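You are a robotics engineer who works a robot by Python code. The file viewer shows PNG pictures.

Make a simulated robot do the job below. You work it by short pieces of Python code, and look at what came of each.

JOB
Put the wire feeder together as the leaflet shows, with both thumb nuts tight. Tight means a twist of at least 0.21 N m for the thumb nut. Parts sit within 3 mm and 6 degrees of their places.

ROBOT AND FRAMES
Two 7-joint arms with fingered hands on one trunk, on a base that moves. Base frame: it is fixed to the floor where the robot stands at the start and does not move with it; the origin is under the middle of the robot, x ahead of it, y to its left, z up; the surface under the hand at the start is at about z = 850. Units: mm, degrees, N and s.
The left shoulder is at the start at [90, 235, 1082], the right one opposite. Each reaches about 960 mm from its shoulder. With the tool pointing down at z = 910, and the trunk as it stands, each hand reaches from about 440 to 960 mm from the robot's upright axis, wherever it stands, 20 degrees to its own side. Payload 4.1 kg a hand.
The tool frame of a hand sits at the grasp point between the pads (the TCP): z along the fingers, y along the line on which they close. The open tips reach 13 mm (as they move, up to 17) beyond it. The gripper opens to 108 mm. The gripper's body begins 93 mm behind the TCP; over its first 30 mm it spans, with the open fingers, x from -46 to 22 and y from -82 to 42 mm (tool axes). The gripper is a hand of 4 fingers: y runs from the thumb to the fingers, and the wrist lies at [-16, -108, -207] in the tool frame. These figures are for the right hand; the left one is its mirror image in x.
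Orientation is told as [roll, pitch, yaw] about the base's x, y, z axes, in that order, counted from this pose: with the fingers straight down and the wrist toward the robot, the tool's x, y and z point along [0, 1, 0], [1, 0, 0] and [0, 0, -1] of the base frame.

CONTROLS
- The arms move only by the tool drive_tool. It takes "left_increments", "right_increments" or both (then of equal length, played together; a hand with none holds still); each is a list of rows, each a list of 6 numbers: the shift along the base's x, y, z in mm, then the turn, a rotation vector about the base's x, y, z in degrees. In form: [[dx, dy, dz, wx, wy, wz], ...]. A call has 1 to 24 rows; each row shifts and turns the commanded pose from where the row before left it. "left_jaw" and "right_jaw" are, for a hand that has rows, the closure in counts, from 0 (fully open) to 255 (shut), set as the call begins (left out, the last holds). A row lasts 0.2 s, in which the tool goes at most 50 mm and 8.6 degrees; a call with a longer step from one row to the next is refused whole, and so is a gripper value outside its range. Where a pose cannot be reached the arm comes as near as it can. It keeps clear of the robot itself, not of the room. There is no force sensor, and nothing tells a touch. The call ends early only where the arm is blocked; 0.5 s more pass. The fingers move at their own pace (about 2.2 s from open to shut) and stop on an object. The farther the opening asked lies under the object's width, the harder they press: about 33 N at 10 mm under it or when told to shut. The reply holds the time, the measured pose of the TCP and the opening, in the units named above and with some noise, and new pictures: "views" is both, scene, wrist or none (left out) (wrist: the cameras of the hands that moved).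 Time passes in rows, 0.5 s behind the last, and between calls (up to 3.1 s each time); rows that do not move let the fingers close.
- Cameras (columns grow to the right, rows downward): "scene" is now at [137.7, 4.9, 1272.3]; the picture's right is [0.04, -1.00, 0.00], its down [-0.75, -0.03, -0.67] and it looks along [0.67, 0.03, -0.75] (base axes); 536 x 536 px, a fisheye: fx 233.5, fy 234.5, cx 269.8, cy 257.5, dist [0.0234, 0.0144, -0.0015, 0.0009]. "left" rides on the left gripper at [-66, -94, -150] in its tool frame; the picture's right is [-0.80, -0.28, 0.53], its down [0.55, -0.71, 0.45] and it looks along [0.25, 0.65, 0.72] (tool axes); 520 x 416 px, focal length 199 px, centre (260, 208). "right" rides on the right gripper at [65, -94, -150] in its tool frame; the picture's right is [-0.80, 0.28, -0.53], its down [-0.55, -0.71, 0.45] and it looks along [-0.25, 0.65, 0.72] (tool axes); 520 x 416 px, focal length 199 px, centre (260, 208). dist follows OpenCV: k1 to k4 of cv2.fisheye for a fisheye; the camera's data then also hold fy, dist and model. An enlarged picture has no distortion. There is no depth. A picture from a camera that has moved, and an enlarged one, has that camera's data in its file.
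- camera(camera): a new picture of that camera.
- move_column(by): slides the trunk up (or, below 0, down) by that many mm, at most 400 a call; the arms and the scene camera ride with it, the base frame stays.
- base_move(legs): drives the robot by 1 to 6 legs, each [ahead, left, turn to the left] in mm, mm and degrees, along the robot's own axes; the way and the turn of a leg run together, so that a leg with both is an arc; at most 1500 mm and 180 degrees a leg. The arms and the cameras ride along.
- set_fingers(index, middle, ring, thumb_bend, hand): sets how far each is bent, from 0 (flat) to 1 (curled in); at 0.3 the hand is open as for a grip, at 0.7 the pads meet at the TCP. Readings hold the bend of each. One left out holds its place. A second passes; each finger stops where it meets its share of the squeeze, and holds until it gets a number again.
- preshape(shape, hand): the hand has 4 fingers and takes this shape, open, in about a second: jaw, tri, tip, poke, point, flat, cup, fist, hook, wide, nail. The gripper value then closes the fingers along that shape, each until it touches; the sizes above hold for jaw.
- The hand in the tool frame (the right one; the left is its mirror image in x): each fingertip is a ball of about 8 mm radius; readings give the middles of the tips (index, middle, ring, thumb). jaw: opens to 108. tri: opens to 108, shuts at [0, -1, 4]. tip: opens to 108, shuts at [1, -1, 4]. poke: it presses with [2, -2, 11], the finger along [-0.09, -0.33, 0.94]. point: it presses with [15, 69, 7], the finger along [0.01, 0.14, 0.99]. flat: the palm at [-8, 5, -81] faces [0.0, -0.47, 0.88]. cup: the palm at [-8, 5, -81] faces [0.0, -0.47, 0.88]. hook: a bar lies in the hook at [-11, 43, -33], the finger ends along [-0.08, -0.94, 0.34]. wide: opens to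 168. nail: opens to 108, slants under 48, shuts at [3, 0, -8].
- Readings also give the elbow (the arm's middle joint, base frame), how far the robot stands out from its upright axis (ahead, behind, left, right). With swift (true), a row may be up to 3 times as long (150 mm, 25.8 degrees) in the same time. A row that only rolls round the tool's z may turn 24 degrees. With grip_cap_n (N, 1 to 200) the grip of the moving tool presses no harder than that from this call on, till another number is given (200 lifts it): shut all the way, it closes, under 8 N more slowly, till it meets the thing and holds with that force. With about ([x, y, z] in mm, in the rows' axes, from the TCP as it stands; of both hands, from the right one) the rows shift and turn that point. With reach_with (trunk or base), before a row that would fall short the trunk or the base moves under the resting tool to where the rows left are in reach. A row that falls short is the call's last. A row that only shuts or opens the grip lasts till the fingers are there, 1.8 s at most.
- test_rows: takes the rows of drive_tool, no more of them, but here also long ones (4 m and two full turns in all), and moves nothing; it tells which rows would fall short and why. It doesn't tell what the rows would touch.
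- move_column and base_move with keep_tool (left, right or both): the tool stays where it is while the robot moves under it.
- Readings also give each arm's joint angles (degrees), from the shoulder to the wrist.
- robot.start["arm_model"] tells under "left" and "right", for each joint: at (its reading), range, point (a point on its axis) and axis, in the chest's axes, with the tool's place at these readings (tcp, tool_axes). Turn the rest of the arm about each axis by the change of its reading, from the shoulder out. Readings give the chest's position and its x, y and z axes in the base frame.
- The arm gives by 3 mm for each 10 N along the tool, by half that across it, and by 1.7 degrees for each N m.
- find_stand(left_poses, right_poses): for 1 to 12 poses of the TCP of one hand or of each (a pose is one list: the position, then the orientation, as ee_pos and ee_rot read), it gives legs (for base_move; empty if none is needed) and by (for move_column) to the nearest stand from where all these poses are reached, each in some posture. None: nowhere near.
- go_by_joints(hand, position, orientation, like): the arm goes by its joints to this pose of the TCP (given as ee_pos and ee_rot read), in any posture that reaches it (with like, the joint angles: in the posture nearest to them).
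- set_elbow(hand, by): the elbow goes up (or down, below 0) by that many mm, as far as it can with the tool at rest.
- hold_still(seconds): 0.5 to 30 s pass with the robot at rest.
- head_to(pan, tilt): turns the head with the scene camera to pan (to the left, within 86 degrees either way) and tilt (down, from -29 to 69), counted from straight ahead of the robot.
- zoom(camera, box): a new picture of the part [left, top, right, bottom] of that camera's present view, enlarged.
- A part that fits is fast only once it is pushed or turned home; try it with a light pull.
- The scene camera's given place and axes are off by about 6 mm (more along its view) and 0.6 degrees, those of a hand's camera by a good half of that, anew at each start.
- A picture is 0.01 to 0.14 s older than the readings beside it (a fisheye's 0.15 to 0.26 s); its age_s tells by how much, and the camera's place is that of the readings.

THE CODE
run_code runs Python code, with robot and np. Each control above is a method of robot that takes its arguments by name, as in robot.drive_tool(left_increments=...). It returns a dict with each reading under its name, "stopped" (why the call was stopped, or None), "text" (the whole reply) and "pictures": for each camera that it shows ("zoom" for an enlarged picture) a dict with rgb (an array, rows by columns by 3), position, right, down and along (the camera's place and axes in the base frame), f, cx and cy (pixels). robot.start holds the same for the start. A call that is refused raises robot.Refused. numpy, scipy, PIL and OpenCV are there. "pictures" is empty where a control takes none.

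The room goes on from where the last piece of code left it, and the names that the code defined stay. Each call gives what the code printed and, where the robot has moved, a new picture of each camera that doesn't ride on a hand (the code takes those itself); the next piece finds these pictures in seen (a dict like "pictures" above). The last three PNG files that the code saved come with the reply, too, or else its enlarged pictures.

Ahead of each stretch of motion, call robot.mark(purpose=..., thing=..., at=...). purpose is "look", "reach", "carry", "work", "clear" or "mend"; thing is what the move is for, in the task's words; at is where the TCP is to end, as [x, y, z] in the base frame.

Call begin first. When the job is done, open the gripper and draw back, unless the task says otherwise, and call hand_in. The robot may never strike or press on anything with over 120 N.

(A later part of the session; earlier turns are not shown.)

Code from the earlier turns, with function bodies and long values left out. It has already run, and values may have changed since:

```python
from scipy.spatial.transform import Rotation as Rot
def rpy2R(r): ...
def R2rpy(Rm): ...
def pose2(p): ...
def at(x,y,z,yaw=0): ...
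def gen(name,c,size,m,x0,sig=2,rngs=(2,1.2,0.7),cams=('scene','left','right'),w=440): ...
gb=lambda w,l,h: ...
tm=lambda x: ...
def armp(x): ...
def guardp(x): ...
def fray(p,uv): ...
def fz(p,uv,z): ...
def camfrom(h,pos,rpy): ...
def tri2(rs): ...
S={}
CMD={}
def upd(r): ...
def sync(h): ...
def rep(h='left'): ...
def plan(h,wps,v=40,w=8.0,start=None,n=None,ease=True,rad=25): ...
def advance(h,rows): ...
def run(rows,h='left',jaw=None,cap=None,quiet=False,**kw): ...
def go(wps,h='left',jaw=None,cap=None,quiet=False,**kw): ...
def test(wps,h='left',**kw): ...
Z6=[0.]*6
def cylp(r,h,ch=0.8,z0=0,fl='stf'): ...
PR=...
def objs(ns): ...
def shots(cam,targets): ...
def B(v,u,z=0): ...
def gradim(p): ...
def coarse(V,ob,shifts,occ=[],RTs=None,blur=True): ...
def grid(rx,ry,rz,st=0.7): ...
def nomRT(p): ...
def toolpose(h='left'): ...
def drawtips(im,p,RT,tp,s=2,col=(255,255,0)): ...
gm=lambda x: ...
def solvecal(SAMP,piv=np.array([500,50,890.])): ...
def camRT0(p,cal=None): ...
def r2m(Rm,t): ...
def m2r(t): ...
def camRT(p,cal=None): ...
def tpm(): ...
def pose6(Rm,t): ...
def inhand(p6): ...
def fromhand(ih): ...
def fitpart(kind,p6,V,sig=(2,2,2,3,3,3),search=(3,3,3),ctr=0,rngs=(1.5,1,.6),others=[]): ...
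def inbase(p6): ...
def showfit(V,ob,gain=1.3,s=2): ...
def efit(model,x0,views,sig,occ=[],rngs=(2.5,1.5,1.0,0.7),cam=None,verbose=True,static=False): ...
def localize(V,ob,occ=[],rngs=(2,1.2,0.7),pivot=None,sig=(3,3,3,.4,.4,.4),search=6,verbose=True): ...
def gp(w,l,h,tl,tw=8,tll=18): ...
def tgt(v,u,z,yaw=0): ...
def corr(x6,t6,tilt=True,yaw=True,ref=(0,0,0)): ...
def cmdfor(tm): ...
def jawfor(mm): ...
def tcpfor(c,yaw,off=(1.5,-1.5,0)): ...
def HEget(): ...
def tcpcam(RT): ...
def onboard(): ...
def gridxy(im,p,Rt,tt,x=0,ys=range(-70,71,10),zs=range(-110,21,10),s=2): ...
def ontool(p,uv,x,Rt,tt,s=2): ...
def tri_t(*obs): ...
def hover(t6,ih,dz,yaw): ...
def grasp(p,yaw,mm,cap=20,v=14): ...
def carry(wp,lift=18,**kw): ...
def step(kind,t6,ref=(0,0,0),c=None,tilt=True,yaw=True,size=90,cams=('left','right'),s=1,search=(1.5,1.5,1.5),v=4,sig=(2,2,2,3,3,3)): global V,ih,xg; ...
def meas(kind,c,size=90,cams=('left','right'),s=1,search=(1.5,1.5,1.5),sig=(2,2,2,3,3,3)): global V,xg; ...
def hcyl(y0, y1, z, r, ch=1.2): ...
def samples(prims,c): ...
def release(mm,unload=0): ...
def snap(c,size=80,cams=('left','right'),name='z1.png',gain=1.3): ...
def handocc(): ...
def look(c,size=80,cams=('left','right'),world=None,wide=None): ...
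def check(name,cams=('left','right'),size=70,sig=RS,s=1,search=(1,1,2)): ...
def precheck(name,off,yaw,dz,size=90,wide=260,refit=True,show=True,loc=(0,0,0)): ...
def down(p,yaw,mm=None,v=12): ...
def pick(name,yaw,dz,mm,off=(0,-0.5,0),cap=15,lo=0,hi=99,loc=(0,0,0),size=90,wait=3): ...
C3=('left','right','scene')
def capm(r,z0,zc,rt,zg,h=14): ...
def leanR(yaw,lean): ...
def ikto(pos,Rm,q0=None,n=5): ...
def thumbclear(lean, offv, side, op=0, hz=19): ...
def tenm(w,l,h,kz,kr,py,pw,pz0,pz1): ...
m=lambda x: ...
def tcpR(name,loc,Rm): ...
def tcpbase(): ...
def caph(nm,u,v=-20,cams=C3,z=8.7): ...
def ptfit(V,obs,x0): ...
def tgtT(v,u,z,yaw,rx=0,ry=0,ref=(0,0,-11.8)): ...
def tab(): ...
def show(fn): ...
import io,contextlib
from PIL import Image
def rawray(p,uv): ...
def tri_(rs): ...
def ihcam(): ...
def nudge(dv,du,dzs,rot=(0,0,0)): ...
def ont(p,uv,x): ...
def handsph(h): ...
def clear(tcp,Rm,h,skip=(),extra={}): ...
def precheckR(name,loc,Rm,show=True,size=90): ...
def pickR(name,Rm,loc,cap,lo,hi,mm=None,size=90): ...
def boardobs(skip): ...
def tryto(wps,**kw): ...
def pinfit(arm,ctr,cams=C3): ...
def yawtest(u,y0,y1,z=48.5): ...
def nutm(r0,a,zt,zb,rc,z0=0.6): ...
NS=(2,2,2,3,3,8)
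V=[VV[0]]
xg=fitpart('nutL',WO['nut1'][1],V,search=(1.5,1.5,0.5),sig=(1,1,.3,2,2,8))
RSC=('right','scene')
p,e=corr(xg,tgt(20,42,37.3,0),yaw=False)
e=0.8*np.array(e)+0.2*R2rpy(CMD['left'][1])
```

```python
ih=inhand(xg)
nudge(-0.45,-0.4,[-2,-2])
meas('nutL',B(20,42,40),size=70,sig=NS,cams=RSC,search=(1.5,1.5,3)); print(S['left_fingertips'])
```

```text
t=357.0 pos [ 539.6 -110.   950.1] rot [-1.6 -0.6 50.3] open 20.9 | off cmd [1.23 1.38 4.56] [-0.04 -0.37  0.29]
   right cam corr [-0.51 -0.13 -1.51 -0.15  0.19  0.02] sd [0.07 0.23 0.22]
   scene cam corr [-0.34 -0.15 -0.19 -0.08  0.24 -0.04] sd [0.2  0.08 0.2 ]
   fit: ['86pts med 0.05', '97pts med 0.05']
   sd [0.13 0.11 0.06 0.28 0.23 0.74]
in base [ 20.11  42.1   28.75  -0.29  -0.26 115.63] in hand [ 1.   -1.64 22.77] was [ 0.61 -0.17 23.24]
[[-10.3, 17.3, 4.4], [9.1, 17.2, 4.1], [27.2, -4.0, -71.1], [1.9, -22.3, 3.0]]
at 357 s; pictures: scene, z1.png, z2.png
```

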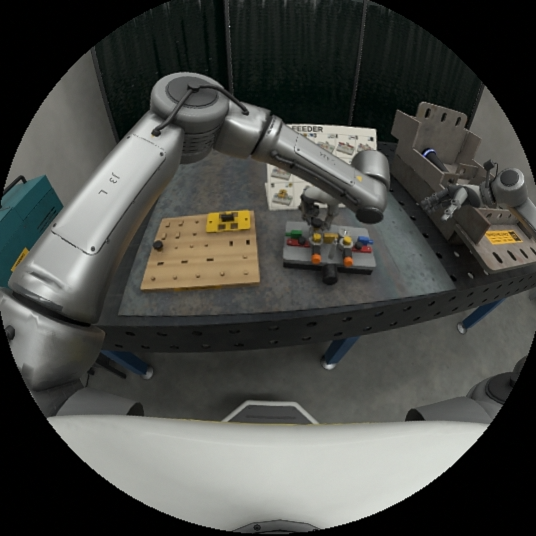

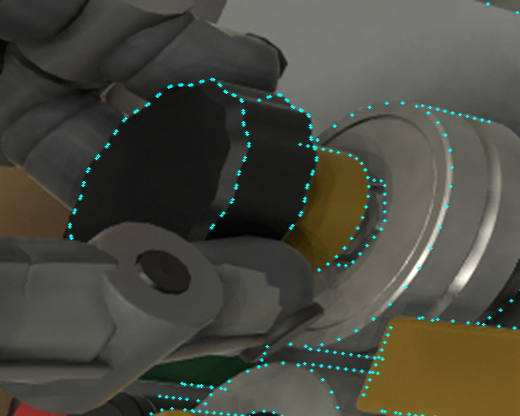

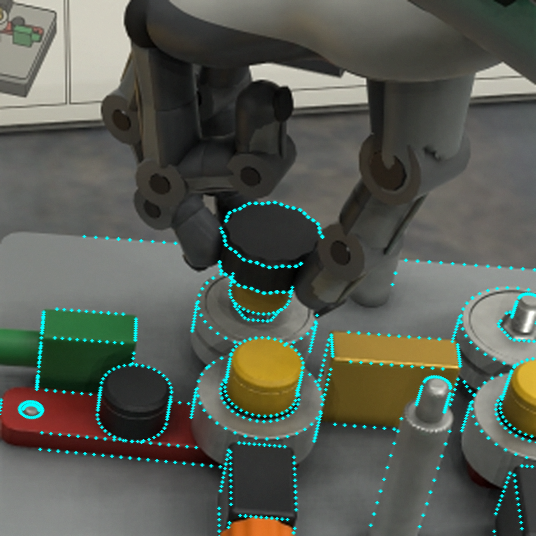

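```python
def Rz(a): return Rot.from_euler('z',a,degrees=True).as_matrix()
axL=B(20,42,0)[:2]
N50=axL-CMD['left'][0][:2]; print('N50',N50)
# nut axis minus command = a + R(yaw) b
def NA(y): return np.c_[np.eye(2),rpy2R([0,0,y])[:2,:2]]
Nd=[(50.3,N50),(-94.6,np.array([1.65,0.8]))]
def Nfit(Nd):
    A=np.vstack([NA(y) for y,_ in Nd]+[0.2*np.eye(4)[2:]]); b=np.concatenate([n for _,n in Nd]+[np.zeros(2)]); return np.linalg.lstsq(A,b,rcond=None)[0]
Nx=Nfit(Nd); print(Nx,[NA(y)@Nx for y in (50,0,-40,-90,-130)])
def yawnow(): return float(R2rpy(CMD['left'][1])[2])
def turnrows(y1,dz,ax,w=8.5,ease=True,Nx_=None):
    Nx_=Nx if Nx_ is None else Nx_
    y0=yawnow(); tot=y1-y0; n=int(np.ceil(abs(tot)/w+(1.0 if ease else 0))); wt=np.ones(n)
    if ease and n>2: wt[0]=wt[-1]=0.5
    f=np.r_[0,np.cumsum(wt)/wt.sum()]; c=CMD['left'][0].copy(); e0=c[:2]-(ax-NA(y0)@Nx_)
    P_=[np.r_[ax-NA(y0+tot*g)@Nx_+e0*(1-g),c[2]+dz*g] for g in f]
    return [[*map(float,P_[i+1]-P_[i]),0,0,float(tot*(f[i+1]-f[i]))] for i in range(n)]
robot.mark(purpose='work',thing='thumb nut (left shaft)',at=[540,-110,947])
ih=inhand(xg); y0n=inbase(xg)[5]
run(turnrows(-40,-0.7,axL)+[Z6])
meas('nutL',B(20,42,40),size=70,sig=NS,cams=C3,search=(1.5,1.5,2)); print(S['left_fingertips'],ihcam())
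```

```text
N50 [3.93 0.58]
[ 2.82  1.04 -1.12  0.34] [array([3.9 , 0.58]), array([ 3.16, -0.08]), array([ 2.36, -0.03]), array([1.7 , 0.71]), array([1.74, 1.51])]
t=360.1 pos [ 538.6 -111.1  949.7] rot [ -1.2  -0.5 -39.8] open 21.2 | off cmd [-1.34 -0.34  4.86] [ 0.   -0.14  0.2 ]
   left cam corr [-1.14 -0.9   0.06 -0.15  0.2  -0.11] sd [0.06 0.08 0.15]
   right cam corr [-0.52 -0.26 -1.34 -0.17  0.22  0.  ] sd [0.07 0.26 0.23]
   scene cam corr [-0.03 -0.28 -0.48 -0.07  0.23 -0.01] sd [0.21 0.08 0.2 ]
   fit: ['88pts med 0.02', '83pts med 0.05', '63pts med 0.08']
   sd [0.11 0.12 0.07 0.29 0.23 0.59]
in base [19.94 42.15 28.48  0.29 -0.16 26.25] in hand [ 0.5  -0.67 22.67] was [ 1.   -1.64 22.77]
[[-10.3, 17.3, 4.4], [9.1, 17.2, 4.1], [27.2, -4.0, -71.1], [0.9, -21.4, 3.9]] (array([ 1.23, -0.03, 22.17]), array([ 1.73, -0.3 ,  1.4 ]))
at 360 s; pictures: scene, z1.png, z2.png, z3.png
```

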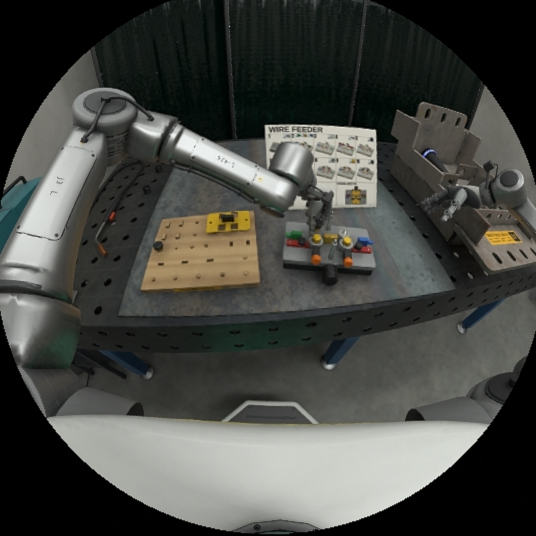

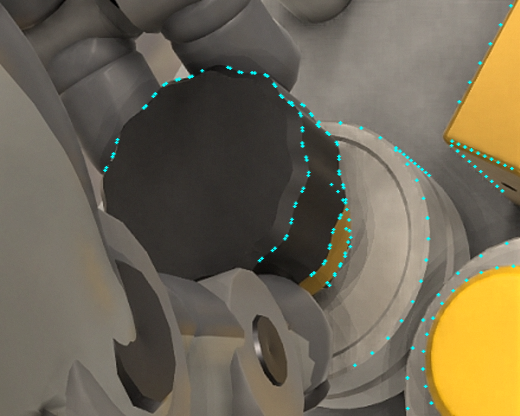

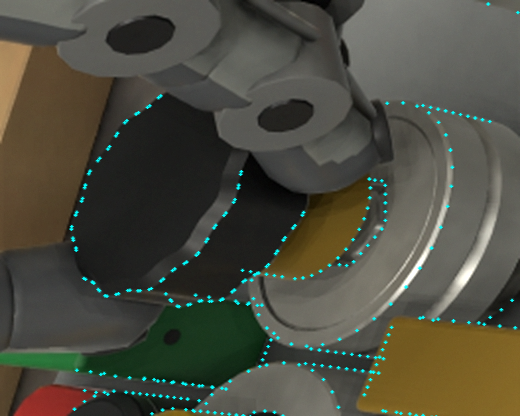

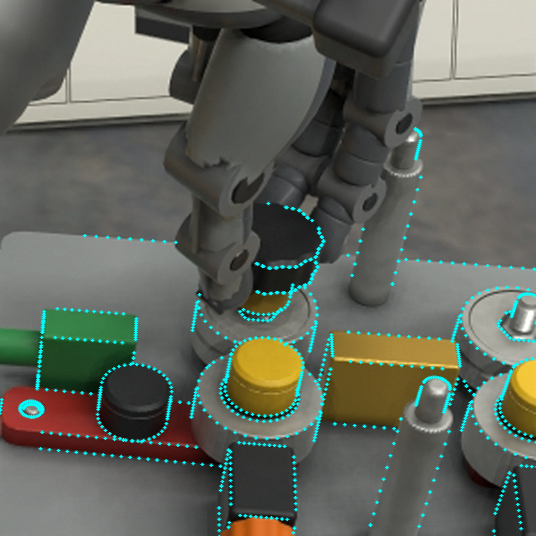

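```python
ih=inhand(xg)
def Nnow():
    Rt,tt=tcpcam(V[0]['RT']); return tt[:2]+(Rt@np.array([1.1,-0.3,0]))[:2]-CMD['left'][0][:2]
print(Nnow())
run(turnrows(-150,0.2,axL)+[Z6])
meas('nutL',B(20,42,40),size=70,sig=NS,cams=C3,search=(1.5,1.5,2)); print(S['left_fingertips'],ihcam(),Nnow(),S['left_joint angles'])
```

```text
[2.2  0.73]
t=363.6 pos [ 539.9 -111.7  948.4] rot [  -1.3   -0.6 -149.9] open 20.9 | off cmd [-0.43  0.95  3.36] [-0.1   0.18  0.1 ]
   left cam corr [-0.32  1.37  0.15  0.25  0.04  0.08] sd [0.14 0.1  0.39]
   right cam corr [-1.43 -0.43  0.19 -0.15  0.18  0.14] sd [0.08 0.26 0.25]
   scene cam corr [ 0.11 -0.05 -0.42 -0.05  0.25  0.02] sd [0.2  0.08 0.19]
   fit: ['92pts med 0.06', '56pts med 0.05', '61pts med 0.14']
   sd [0.12 0.11 0.05 0.34 0.24 0.62]
in base [ 20.13  42.36  28.07   0.38   0.41 -83.1 ] in hand [-1.19  0.46 21.83] was [ 0.5  -0.67 22.67]
[[-9.7, 18.3, 5.0], [10.2, 18.1, 3.9], [27.2, -4.0, -71.1], [0.9, -21.4, 3.9]] (array([ 1.26,  0.69, 22.67]), array([2.49, 3.15, 1.29])) [3.31 2.36] [92.9, 10.3, -68.3, 47.7, 125.0, -96.7, -90.9]
at 364 s; pictures: scene, z1.png, z2.png, z3.png
```

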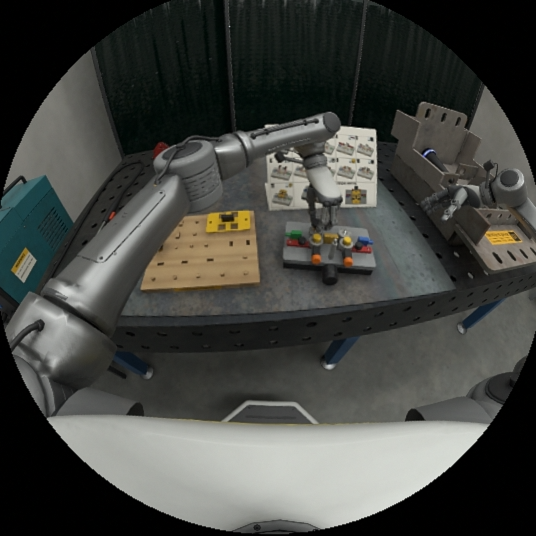

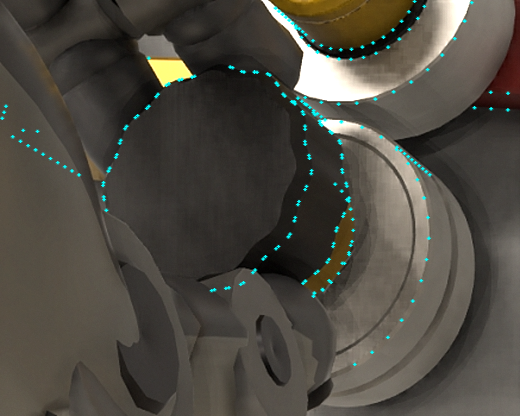

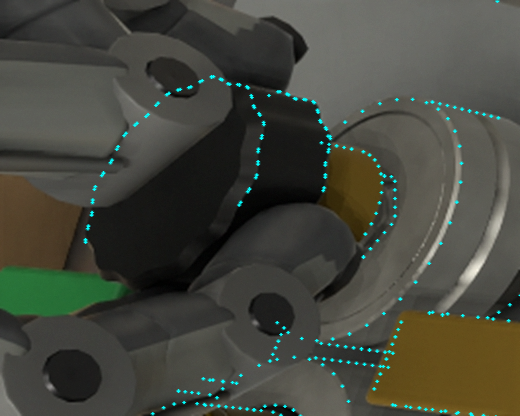

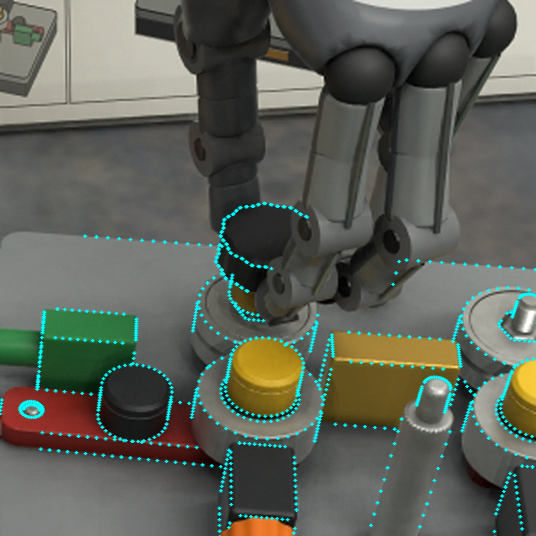

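```python
def rollrows(tot,w):
    n=int(np.ceil(abs(tot)/w+1.0)); wt=np.ones(n); wt[0]=wt[-1]=0.5
    return [[0,0,0,0,0,float(tot*x/wt.sum())] for x in wt]
def back(y1,ax,N,znut,lift=12):
    run([Z6],jaw=jawfor(35),cap=200); assert S['left_opening']>30
    c=CMD['left'][0]; y0=yawnow(); rv=Rot.from_matrix(rpy2R([0,0,y0])@CMD['left'][1].T).as_rotvec(degrees=True)
    p=np.r_[ax-N,B(0,0,znut+20.3+3.5)[2]+0.2]; d=p-c
    rows=[[float(d[0]),float(d[1]),float(d[2]+lift),*map(float,rv)]]+rollrows(y1-y0,22.6)+[[0,0,-lift*.6,0,0,0],[0,0,-lift*.4,0,0,0]]
    t=robot.test_rows(left_increments=rows)['text']; assert 'every row is in reach' in t,t
    run(rows)
nutp=xg.copy()
def nutlook(u,cams=C3,dyaw=0,dz=0,show=True):
    global xg,V,nutp
    V=look(B(20,u,40),70,cams); x0=nutp.copy(); x0[5]+=dyaw; x0[2]+=dz; x0[3:5]=0; x0[:2]=B(20,u,0)[:2]
    best=None
    for k in (-10,0,10):
        with contextlib.redirect_stdout(io.StringIO()) as f_:
            x=fitpart('nutL',x0+[0,0,0,0,0,k],V,search=(0.5,0.5,1),sig=(0.5,0.5,1.5,1,1,8))
        import re; m=re.findall(r'(\d+)pts med ([\d.]+)',f_.getvalue()); sc=sum(int(a)/(0.1+float(b)) for a,b in m)
        if best is None or sc>best[0]: best=(sc,x,m)
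    xg=best[1]; d=(xg[5]-x0[5]+15)%30-15; xg[5]=x0[5]+d
    print('nut',inbase(xg)[:5],'turned',round(xg[5]-nutp[5],1),'expected',dyaw,best[2]); nutp=xg.copy()
    if show: showfit(V,[(PR['nutL'],pose2(xg))],s=1)
    print('   ihcam',ihcam(),'tips',S['left_fingertips'])
back(75,axL,np.array([3.2,1.1]),28.07)
nutlook(42)
```

```text
t=364.9 pos [ 540.  -111.4  947.8] rot [  -1.5   -0.3 -149.8] open 35.8 | off cmd [-0.33  1.25  2.76] [0.23 0.02 0.2 ]
t=368.4 pos [ 539.1 -111.3  950.5] rot [-0.3 -0.1 75.4] open 35.5 | off cmd [-0.    0.6   2.86] [ 0.02 -0.32  0.4 ]
   left cam corr [-0.1   1.62  1.08 -0.06 -0.24  0.04] sd [0.06 0.07 0.38]
   right cam corr [-1.45 -0.29 -0.03 -0.07  0.13  0.14] sd [0.07 0.25 0.24]
   scene cam corr [-0.14 -0.02 -0.75 -0.09  0.24 -0.01] sd [0.2  0.08 0.19]
nut [20.06 42.02 28.01  0.04  0.06] turned -0.2 expected 0 [('39', '0.16'), ('44', '0.04'), ('91', '0.07')]
   ihcam (array([ 1.98,  0.71, 26.42]), array([ 4.76, -0.12,  2.37])) tips [[-8.9, 24.9, 3.9], [10.6, 24.9, 4.2], [26.9, -8.1, -60.5], [2.3, -26.8, 3.1]]
at 368 s; pictures: scene, z1.png, z2.png, z3.png
```

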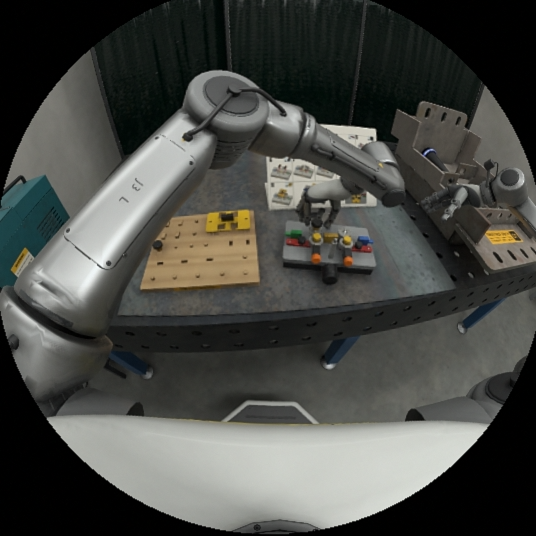

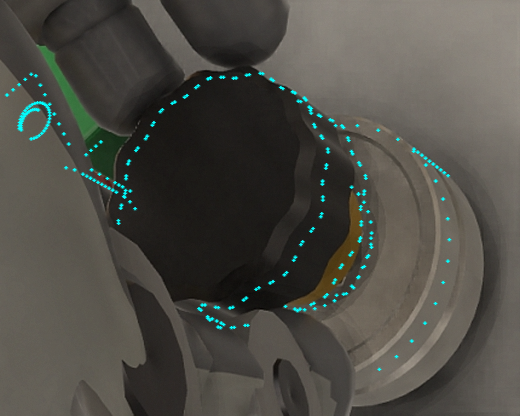

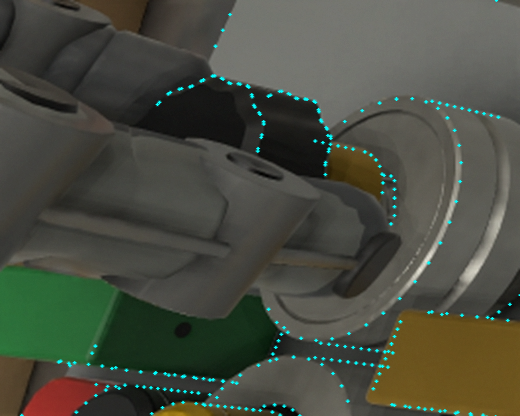

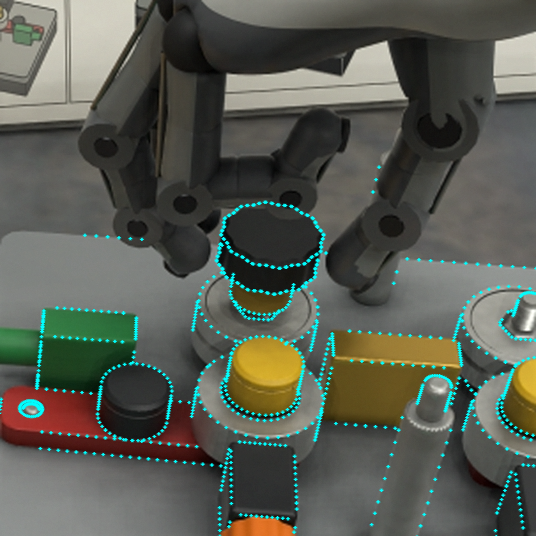

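```python
def ihleft():
    p=V[0]; Rt,tt=tcpcam(p['RT'])
    with contextlib.redirect_stdout(io.StringIO()) as f_:
        x=fitpart('nutL',nutp,[p],search=(2.5,2.5,2.5),sig=(2,2,2,.3,.3,2))
    r=Rt.T@(x[:3]-tt); print('   nut in hand (left cam only)',r,f_.getvalue().split('\n')[0]); return r
r=ihleft()
def stroke(y1,dz=0,cap=15,w=16):
    run([Z6],jaw=jawfor(13),cap=cap); print('   tips',S['left_fingertips']); assert 17<S['left_opening']<27
    rows=rollrows(y1-yawnow(),w)
    if dz: rows=[[0,0,dz,0,0,0]]+rows
    run(rows)
assert np.hypot(r[0]-1,r[1])<2.5 and 22<r[2]<25.5
stroke(-150,dz=-0.8)
nutlook(42,dyaw=-225,dz=-0.78); r=ihleft()
```

```text
nut in hand (left cam only) [ 2.57  1.64 25.12]    fit: ['115pts med 0.04']
t=369.6 pos [ 538.9 -111.3  950.3] rot [-0.1 -0.3 75.2] open 22.8 | off cmd [-0.2   0.6   2.66] [ 0.26 -0.17  0.2 ]
   tips [[-8.9, 19.1, 5.1], [10.6, 18.1, 3.9], [26.7, -7.3, -66.0], [0.8, -21.6, 3.4]]
t=373.7 pos [ 538.6 -111.4  949.7] rot [   0.2   -0.3 -149.7] open 22.4 | off cmd [-0.5   0.5   2.86] [-0.32  0.16  0.3 ]
   left cam corr [0.64 0.78 0.27 0.1  0.2  0.13] sd [0.16 0.12 0.53]
   right cam corr [-1.48 -0.59  0.36 -0.15  0.16  0.14] sd [0.08 0.25 0.25]
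   scene cam corr [-0.02 -0.18 -0.25 -0.05  0.22  0.02] sd [0.19 0.08 0.19]
nut [20.17 41.98 27.35 -0.06 -0.26] turned -218.3 expected -225 [('75', '0.07'), ('56', '0.04'), ('52', '0.06')]
   ihcam (array([ 1.97,  1.41, 24.37]), array([3.72, 3.5 , 0.45])) tips [[-9.1, 18.0, 4.3], [10.6, 18.1, 3.9], [26.7, -4.2, -71.1], [0.8, -21.6, 3.4]]
   nut in hand (left cam only) [ 1.88  0.98 23.84]    fit: ['74pts med 0.03']
at 374 s; pictures: scene, z1.png, z2.png, z3.png
```

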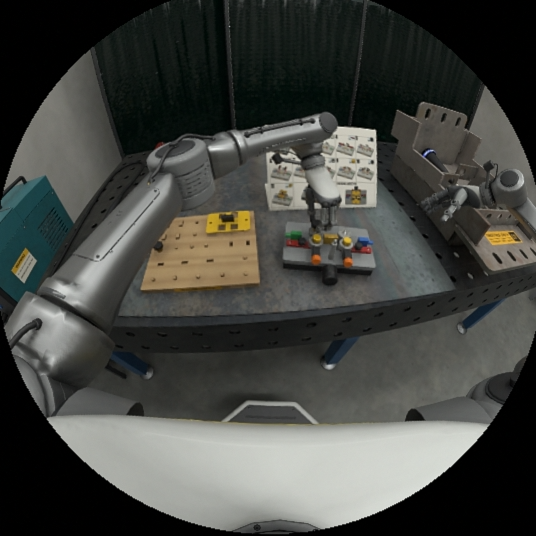

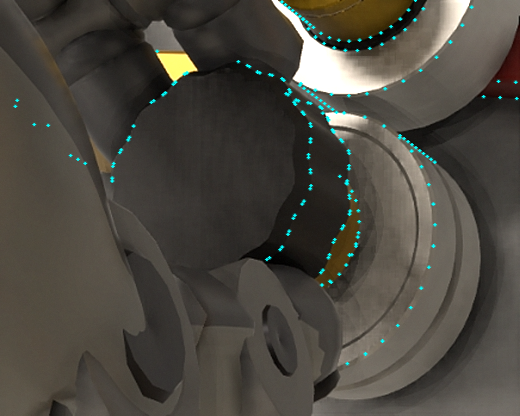

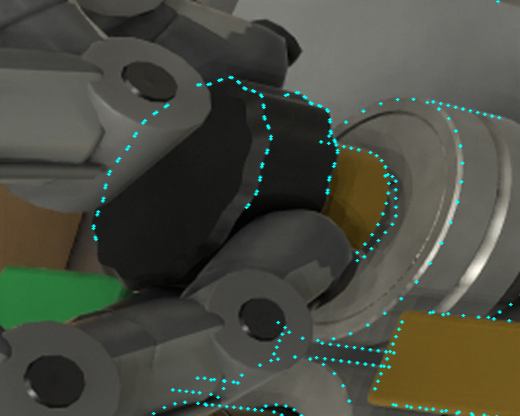

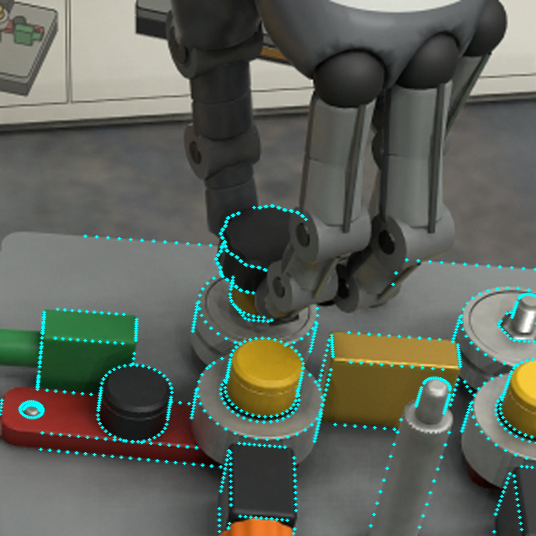

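```python
NL=np.array([3.8,0.8])
for i in range(2):
    z0=inbase(nutp)[2]
    back(75,axL,NL,z0-0.3)
    V=look(B(20,42,40),70,('left',)); r=ihleft(); assert np.hypot(r[0]-1,r[1])<3 and 22<r[2]<25.8
    stroke(-150,dz=-0.8)
    nutlook(42,dyaw=-222,dz=-0.76,show=(i==1)); r=ihleft()
    assert inbase(nutp)[2]<z0-0.4
```

```text
t=375.2 pos [ 538.8 -111.   949.6] rot [   0.    -0.1 -149.7] open 34.4 | off cmd [-0.3   0.9   2.76] [-0.05  0.09  0.3 ]
t=378.8 pos [ 538.7 -111.   949.4] rot [ 0.   0.  75.2] open 34.6 | off cmd [0.2  0.6  2.78] [-0.   0.   0.2]
   left cam corr [ 0.58  0.62  0.95 -0.17 -0.16 -0.12] sd [0.05 0.07 0.4 ]
   nut in hand (left cam only) [ 2.12  0.58 24.45]    fit: ['114pts med 0.04']
t=380.1 pos [ 537.7 -111.3  948.8] rot [ 0.1  0.  75.2] open 23.0 | off cmd [-0.8   0.3   2.18] [0.03 0.1  0.2 ]
   tips [[-10.2, 17.8, 4.1], [9.2, 17.7, 3.8], [26.6, -6.8, -65.7], [1.0, -22.7, 2.8]]
t=384.3 pos [ 539.4 -110.8  947.7] rot [   0.2   -0.3 -149.4] open 22.5 | off cmd [0.9  0.8  1.88] [-0.32  0.16  0.6 ]
   left cam corr [ 0.16  1.06 -0.28  0.26  0.04  0.01] sd [0.13 0.09 0.4 ]
   right cam corr [-1.45 -0.48  0.13 -0.12  0.16  0.17] sd [0.08 0.26 0.25]
   scene cam corr [-0.34 -0.26 -0.09 -0.05  0.25 -0.01] sd [0.19 0.08 0.19]
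nut [20.13 42.23 26.52 -0.32  0.21] turned -227.2 expected -222 [('93', '0.04'), ('59', '0.04'), ('54', '0.06')]
   ihcam (array([ 1.59,  1.11, 23.29]), array([ 4.22,  2.9 , -0.43])) tips [[-10.2, 17.8, 4.1], [9.7, 19.3, 4.1], [28.5, -4.1, -70.8], [0.9, -20.2, 2.5]]
   nut in hand (left cam only) [ 1.48  0.96 23.08]    fit: ['86pts med 0.02']
t=385.8 pos [ 539.2 -110.3  947.5] rot [  -0.2   -0.3 -149.9] open 34.7 | off cmd [0.7  1.3  1.68] [0.02 0.36 0.1 ]
t=389.8 pos [ 539.2 -110.8  947.6] rot [ 0.2  0.  75.1] open 34.6 | off cmd [0.7  0.8  1.81] [0.05 0.19 0.1 ]
   left cam corr [-0.28  0.71  0.34 -0.21 -0.48  0.18] sd [0.06 0.07 0.3 ]
   nut in hand (left cam only) [ 1.82  1.22 24.18]    fit: ['95pts med 0.05']
t=391.1 pos [ 538.9 -111.2  947.7] rot [ 0.1 -0.2 75.1] open 22.1 | off cmd [0.4  0.4  1.91] [0.22 0.05 0.1 ]
   tips [[-9.9, 19.1, 4.8], [8.8, 19.7, 4.7], [27.0, -7.2, -65.3], [0.3, -20.8, 2.9]]
t=395.7 pos [ 538.8 -110.5  948.1] rot [  -0.2   -0.1 -150. ] open 22.3 | off cmd [0.3  1.1  3.11] [ 0.12  0.19 -0.  ]
   left cam corr [-1.36  0.66 -0.45  0.27  0.17  0.1 ] sd [0.18 0.09 0.41]
   right cam corr [-0.3  -0.35 -0.05 -0.14  0.08  0.03] sd [0.08 0.27 0.27]
   scene cam corr [-0.61 -0.1   0.01 -0.09  0.22  0.01] sd [0.2  0.08 0.19]
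nut [20.25 42.3  25.75  0.36 -0.22] turned -221.4 expected -222 [('56', '0.08'), ('58', '0.06'), ('45', '0.04')]
   ihcam (array([ 1.71,  1.37, 22.98]), array([ 4.53,  3.13, -0.69])) tips [[-9.1, 17.5, 3.7], [9.3, 17.9, 4.1], [26.4, -3.6, -71.0], [0.7, -19.7, 2.8]]
   nut in hand (left cam only) [ 1.8   1.37 23.21]    fit: ['64pts med 0.03']
at 396 s; pictures: scene, z1.png, z2.png, z3.png
```

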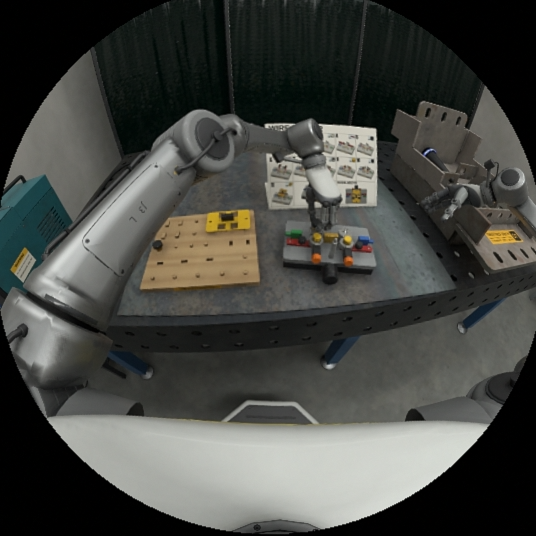

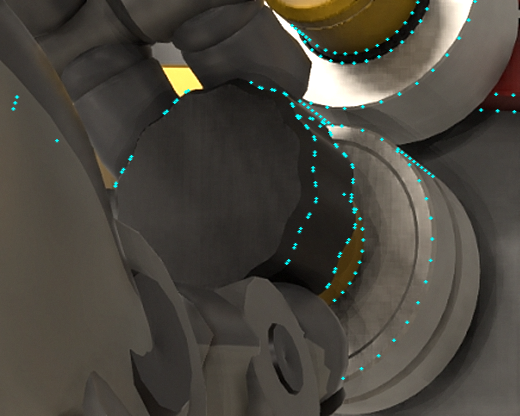

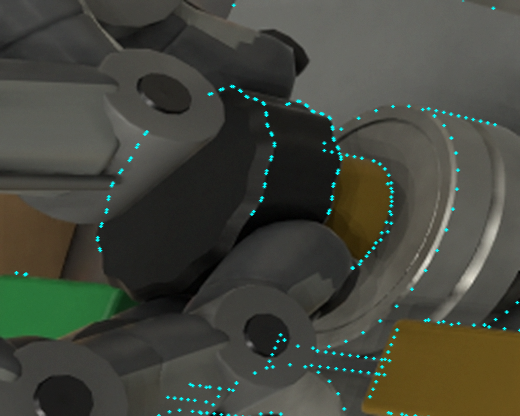

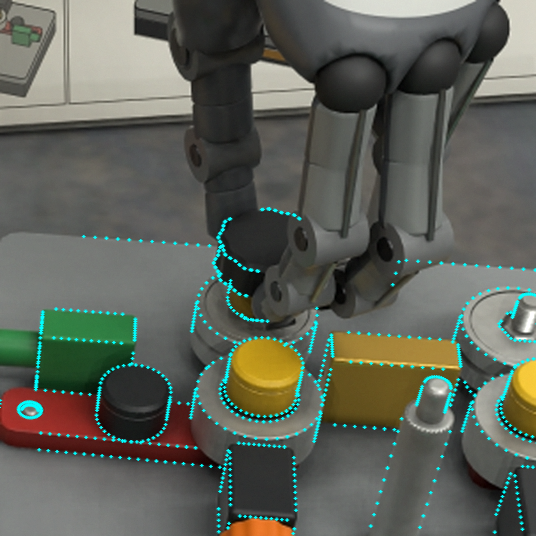

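```python
print(S['left_elbow'],S['left_joint angles'])
assert S['left_elbow'][2]>1080
z0=inbase(nutp)[2]
back(75,axL,NL,z0-0.1); print(S['left_elbow'],S['left_joint angles'])
V=look(B(20,42,40),70,('left',)); r=ihleft(); assert np.hypot(r[0]-1,r[1])<3 and 22<r[2]<25.8
stroke(-150,dz=-0.8); print(S['left_elbow'],S['left_joint angles'])
nutlook(42,dyaw=-222,dz=-0.76); r=ihleft()
```

```text
[372.6, 135.0, 1222.8] [105.0, 9.2, -131.6, 38.2, 1.3, 88.4, 54.3]
t=397.2 pos [ 538.9 -110.7  948.4] rot [  -0.1   -0.1 -150. ] open 35.2 | off cmd [0.4  0.9  3.41] [ 0.04  0.14 -0.  ]
t=401.3 pos [ 539.8 -112.2  949.3] rot [-0.2  0.  75.2] open 35.7 | off cmd [ 1.3  -0.6   4.08] [-0.05 -0.19  0.2 ]
[321.7, 51.6, 1303.7] [120.2, 1.3, -113.3, 71.4, 115.8, -89.1, 153.9]
   left cam corr [-0.23  1.33  0.78 -0.21 -0.51  0.19] sd [0.07 0.08 0.34]
   nut in hand (left cam only) [ 2.33  1.63 25.24]    fit: ['105pts med 0.03']
t=402.6 pos [ 538.5 -112.6  948.4] rot [-0.2  0.  75.2] open 26.7 | off cmd [-0.   -1.    3.18] [-0.05 -0.19  0.2 ]
   tips [[-9.6, 19.0, 2.6], [10.3, 20.0, 4.1], [26.8, -7.5, -66.3], [0.6, -20.5, 2.8]]
t=406.5 pos [ 540.1 -112.2  947. ] rot [  -0.2   -0.2 -149.4] open 26.0 | off cmd [ 1.6  -0.6   2.58] [0.07 0.27 0.6 ]
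[376.4, 138.9, 1214.5] [103.1, 9.7, -126.2, 36.6, -4.3, 89.1, 56.7]
   left cam corr [ 0.57  1.45 -0.07  0.16 -0.03  0.05] sd [0.16 0.1  0.42]
   right cam corr [-0.08 -0.49 -0.15 -0.12  0.08  0.02] sd [0.08 0.27 0.25]
   scene cam corr [-0.32 -0.4  -0.38 -0.04  0.23  0.03] sd [0.22 0.09 0.21]
nut [20.08 42.34 24.99 -0.25 -0.37] turned -226.4 expected -222 [('79', '0.05'), ('61', '0.03'), ('57', '0.06')]
   ihcam (array([ 1.13,  2.33, 23.8 ]), array([ 5.44,  3.1 , -0.04])) tips [[-9.6, 19.0, 2.6], [9.3, 19.4, 4.1], [27.1, -5.1, -69.9], [0.6, -20.5, 2.8]]
   nut in hand (left cam only) [ 1.16  2.37 23.93]    fit: ['78pts med 0.03']
at 406 s; pictures: scene, z1.png, z2.png, z3.png
```

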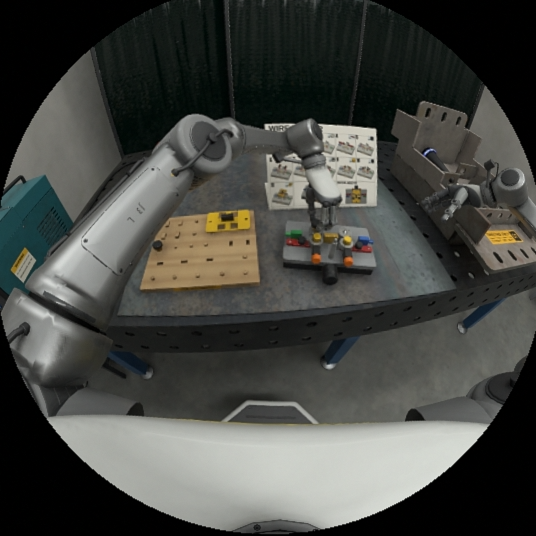

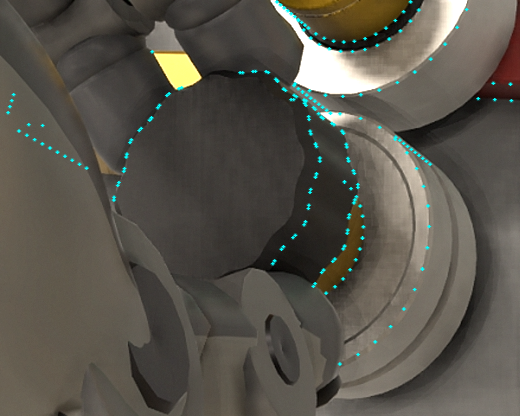

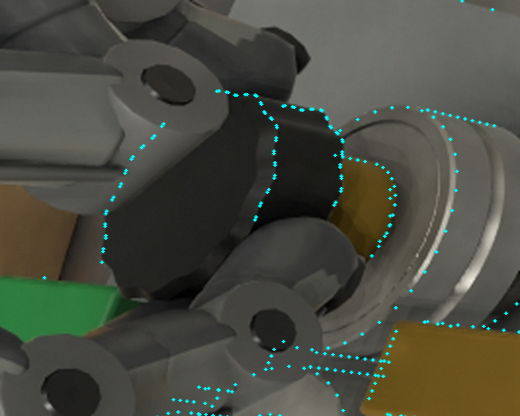

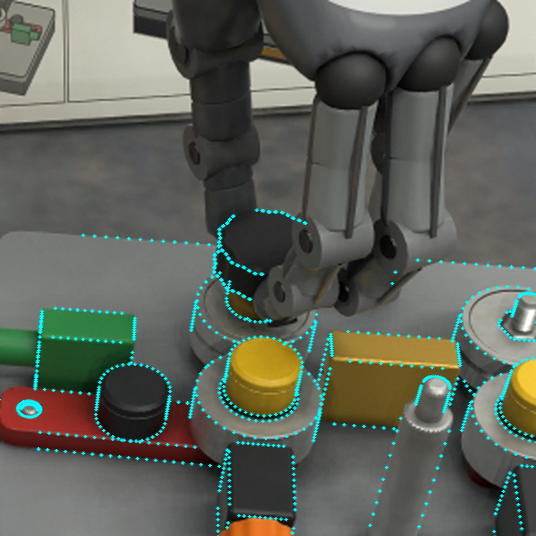

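```python
z0=inbase(nutp)[2]
back(75,axL,np.array([3.8,0.4]),z0-0.2)
V=look(B(20,42,40),70,('left',)); r=ihleft(); assert np.hypot(r[0]-1,r[1])<3 and 22<r[2]<25.8
run([Z6],jaw=jawfor(12),cap=18); print('   tips',S['left_fingertips'])
nutlook(42,show=False)
run([[0,0,-0.6,0,0,0]]+rollrows(-120,16))
nutlook(42,dyaw=-120,dz=-0.42); r=ihleft()
def yawcam(): return R2rpy(tcpcam(V[0]['RT'])[0])[2]
print('yaw cmd',yawnow(),'read',S['left_ee_rot'][2],'cam',yawcam())
```

```text
t=408.7 pos [ 538.  -111.6  946.2] rot [  -0.4   -0.2 -149.6] open 35.4 | off cmd [-0.5  -0.    1.78] [0.25 0.37 0.4 ]
t=413.1 pos [ 538.2 -111.6  945.9] rot [-0.1  0.  75.1] open 35.9 | off cmd [-0.3  -0.4   1.54] [-0.03 -0.1   0.1 ]
   left cam corr [-0.65  0.9  -0.3  -0.12 -0.37  0.24] sd [0.07 0.08 0.34]
   nut in hand (left cam only) [ 2.11  1.36 24.12]    fit: ['107pts med 0.04']
t=414.4 pos [ 538.1 -112.1  946.2] rot [-0.1  0.  75.1] open 21.1 | off cmd [-0.4  -0.9   1.84] [-0.03 -0.1   0.1 ]
   tips [[-10.1, 17.8, 4.6], [10.8, 17.8, 4.5], [27.8, -8.8, -65.1], [1.2, -20.8, 3.3]]
   left cam corr [-0.26  2.05  0.77 -0.22 -0.35  0.19] sd [0.07 0.09 0.34]
   right cam corr [-0.22 -0.23 -0.19 -0.12  0.05  0.01] sd [0.08 0.26 0.26]
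   scene cam corr [-0.46 -0.08 -0.04 -0.09  0.24 -0.04] sd [0.21 0.09 0.21]
nut [19.79 42.32 24.97  0.17 -0.57] turned -0.1 expected 0 [('30', '0.29'), ('31', '0.07'), ('68', '0.06')]
   ihcam (array([ 1.73,  0.53, 22.91]), array([ 4.93, -0.11, -0.9 ])) tips [[-10.1, 17.8, 4.6], [10.8, 17.8, 4.5], [27.8, -8.8, -65.1], [1.2, -20.8, 3.3]]
t=416.9 pos [ 537.9 -111.8  946.1] rot [ -0.2  -0.2 -45. ] open 19.7 | off cmd [-0.6  -0.6   2.34] [-0.28 -0.   -0.  ]
   left cam corr [-1.39 -0.44  0.46 -0.24  0.25 -0.16] sd [0.06 0.08 0.14]
   right cam corr [-0.12 -0.3  -0.24 -0.13  0.04 -0.04] sd [0.07 0.26 0.23]
   scene cam corr [-0.38 -0.27 -0.28 -0.08  0.26  0.01] sd [0.21 0.08 0.2 ]
nut [19.75 42.31 24.62  0.51  0.32] turned -117.6 expected -120 [('79', '0.04'), ('78', '0.06'), ('54', '0.05')]
   ihcam (array([ 1.8 ,  0.62, 22.22]), array([ 1.9 ,  0.03, -1.34])) tips [[-10.1, 18.2, 5.3], [10.8, 17.8, 4.5], [26.7, -4.2, -71.4], [0.5, -19.7, 3.0]]
   nut in hand (left cam only) [ 2.01  1.02 22.85]    fit: ['74pts med 0.05']
yaw cmd -44.9999999999999 read -45.0 cam -44.807365279529286
at 417 s; pictures: scene, z1.png, z2.png, z3.png
```

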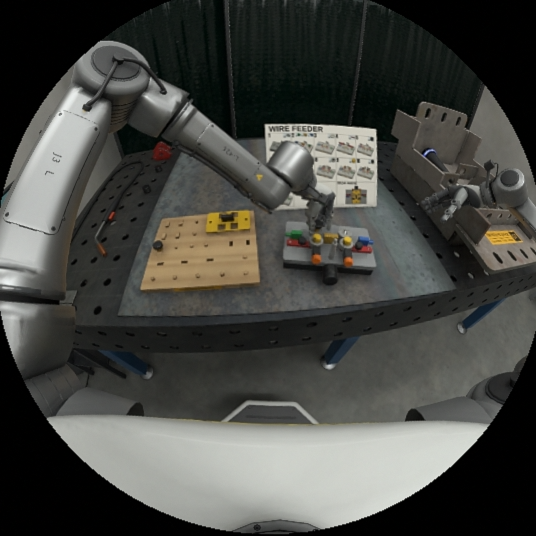

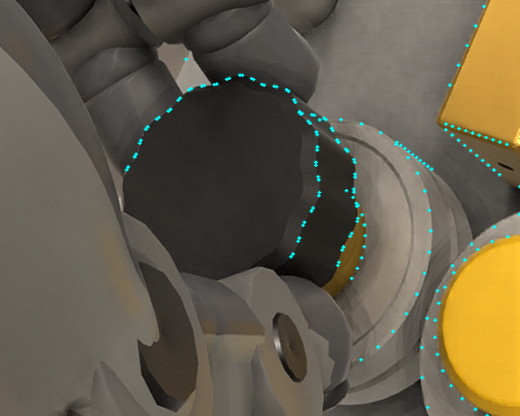

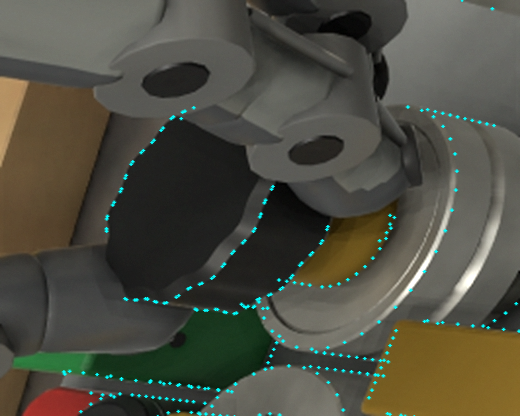

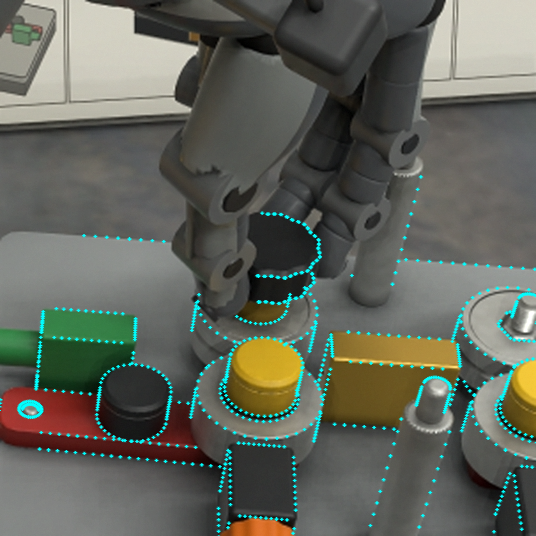

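```python
def stepturn(u,a,show=False,cams=C3):
    y0=nutp[5]
    run([[0,0,0,0,0,-a*.5],[0,0,0,0,0,-a*.5]],quiet=True)
    with contextlib.redirect_stdout(io.StringIO()) as f_: nutlook(u,dyaw=-a+10,dz=-0.05,show=show,cams=cams)
    t=y0-nutp[5]; print(f"hand {yawnow():.0f} read {S['left_ee_rot'][2]-yawnow():.1f} cam {yawcam()-yawnow():.2f} | nut turned {t:.1f} of {a} z {inbase(nutp)[2]:.2f} | tips",[q[:2] for q in S['left_fingertips'][:2]+S['left_fingertips'][3:]],S['left_opening']); return t
while yawnow()>-148:
    t=stepturn(42,26)
    if t<20: break
showfit(V,[(PR['nutL'],pose2(xg))],s=1)
```

```text
hand -71 read 0.3 cam 0.58 | nut turned 25.9 of 26 z 24.56 | tips [[-9.8, 16.8], [10.8, 17.8], [1.7, -20.5]] 20.0
hand -97 read 0.4 cam 0.62 | nut turned 25.5 of 26 z 24.30 | tips [[-10.0, 18.0], [9.8, 18.2], [1.2, -19.9]] 20.5
hand -123 read 0.1 cam 0.44 | nut turned 26.2 of 26 z 24.42 | tips [[-9.2, 18.0], [9.8, 18.2], [1.2, -19.9]] 20.4
hand -149 read 0.4 cam 0.65 | nut turned 26.0 of 26 z 24.18 | tips [[-9.2, 18.0], [9.8, 18.2], [1.2, -19.9]] 20.4
at 421 s; pictures: scene, z1.png, z2.png, z3.png
```

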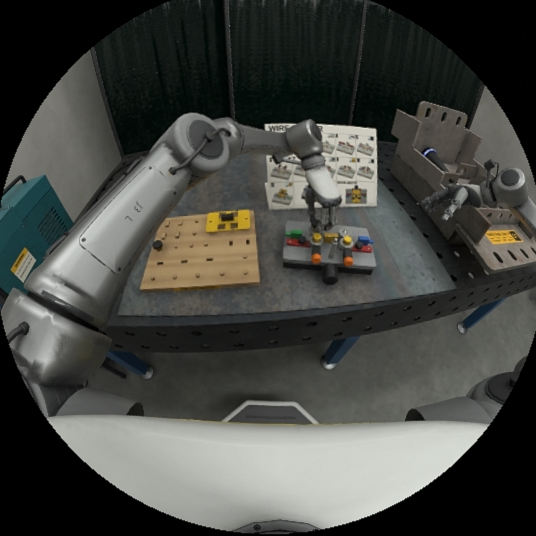

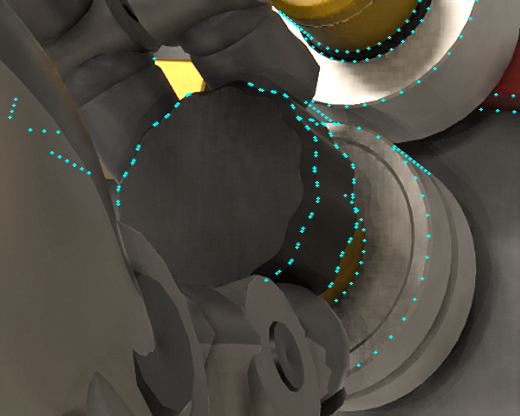

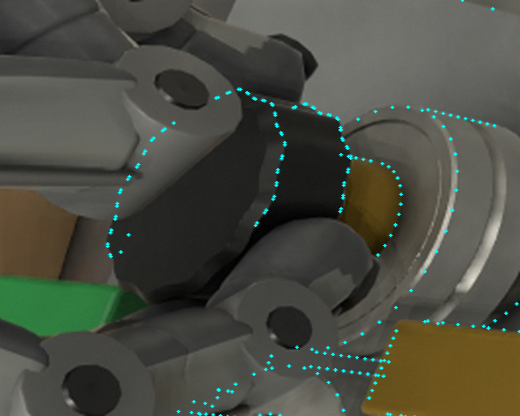

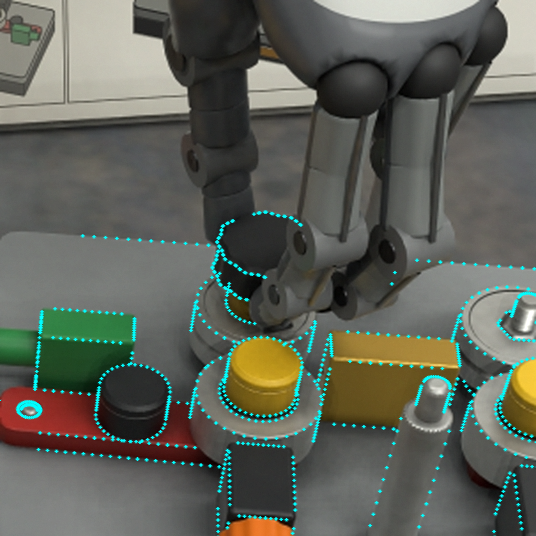

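```python
z0=inbase(nutp)[2]
back(10,axL,np.array([3.2,0.4]),z0+0.4)
V=look(B(20,42,40),70,('left',)); r=ihleft(); assert np.hypot(r[0]-1,r[1])<3 and 22<r[2]<25.8
run([Z6],jaw=jawfor(12),cap=18); print('   tips',S['left_fingertips'])
nutlook(42,show=False); print('cam',yawcam()-yawnow())
while yawnow()>-140:
    t=stepturn(42,26)
    if t<22: break
showfit(V,[(PR['nutL'],pose2(xg))],s=1)
```

```text
t=422.9 pos [ 539.2 -112.3  946.2] rot [  -0.3    0.2 -148.7] open 32.9 | off cmd [ 0.7  -1.1   2.44] [ 0.36 -0.02  0.3 ]
Traceback (most recent call last):
  File "code206", line 2, in <module>
    back(10,axL,np.array([3.2,0.4]),z0+0.4)
    ~~~~^^^^^^^^^^^^^^^^^^^^^^^^^^^^^^^^^^^
  File "code200", line 9, in back
    t=robot.test_rows(left_increments=rows)['text']; assert 'every row is in reach' in t,t
                                                            ^^^^^^^^^^^^^^^^^^^^^^^^^^^^
AssertionError: left hand would fall short: row 9 (row 9: the arm would meet the robot's body; short by 0.0 mm and 16.0 degrees; another posture of the arm reaches the last pose; with reach_with the robot looks for a place from which the rows are in reach)
left fingertips at the last pose, as now bent (base frame): [[565.0, -117.0, 942.0], [562.0, -98.0, 941.0], [526.0, -86.0, 1006.0], [513.0, -114.0, 944.0]]
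at 423 s; pictures: scene
```

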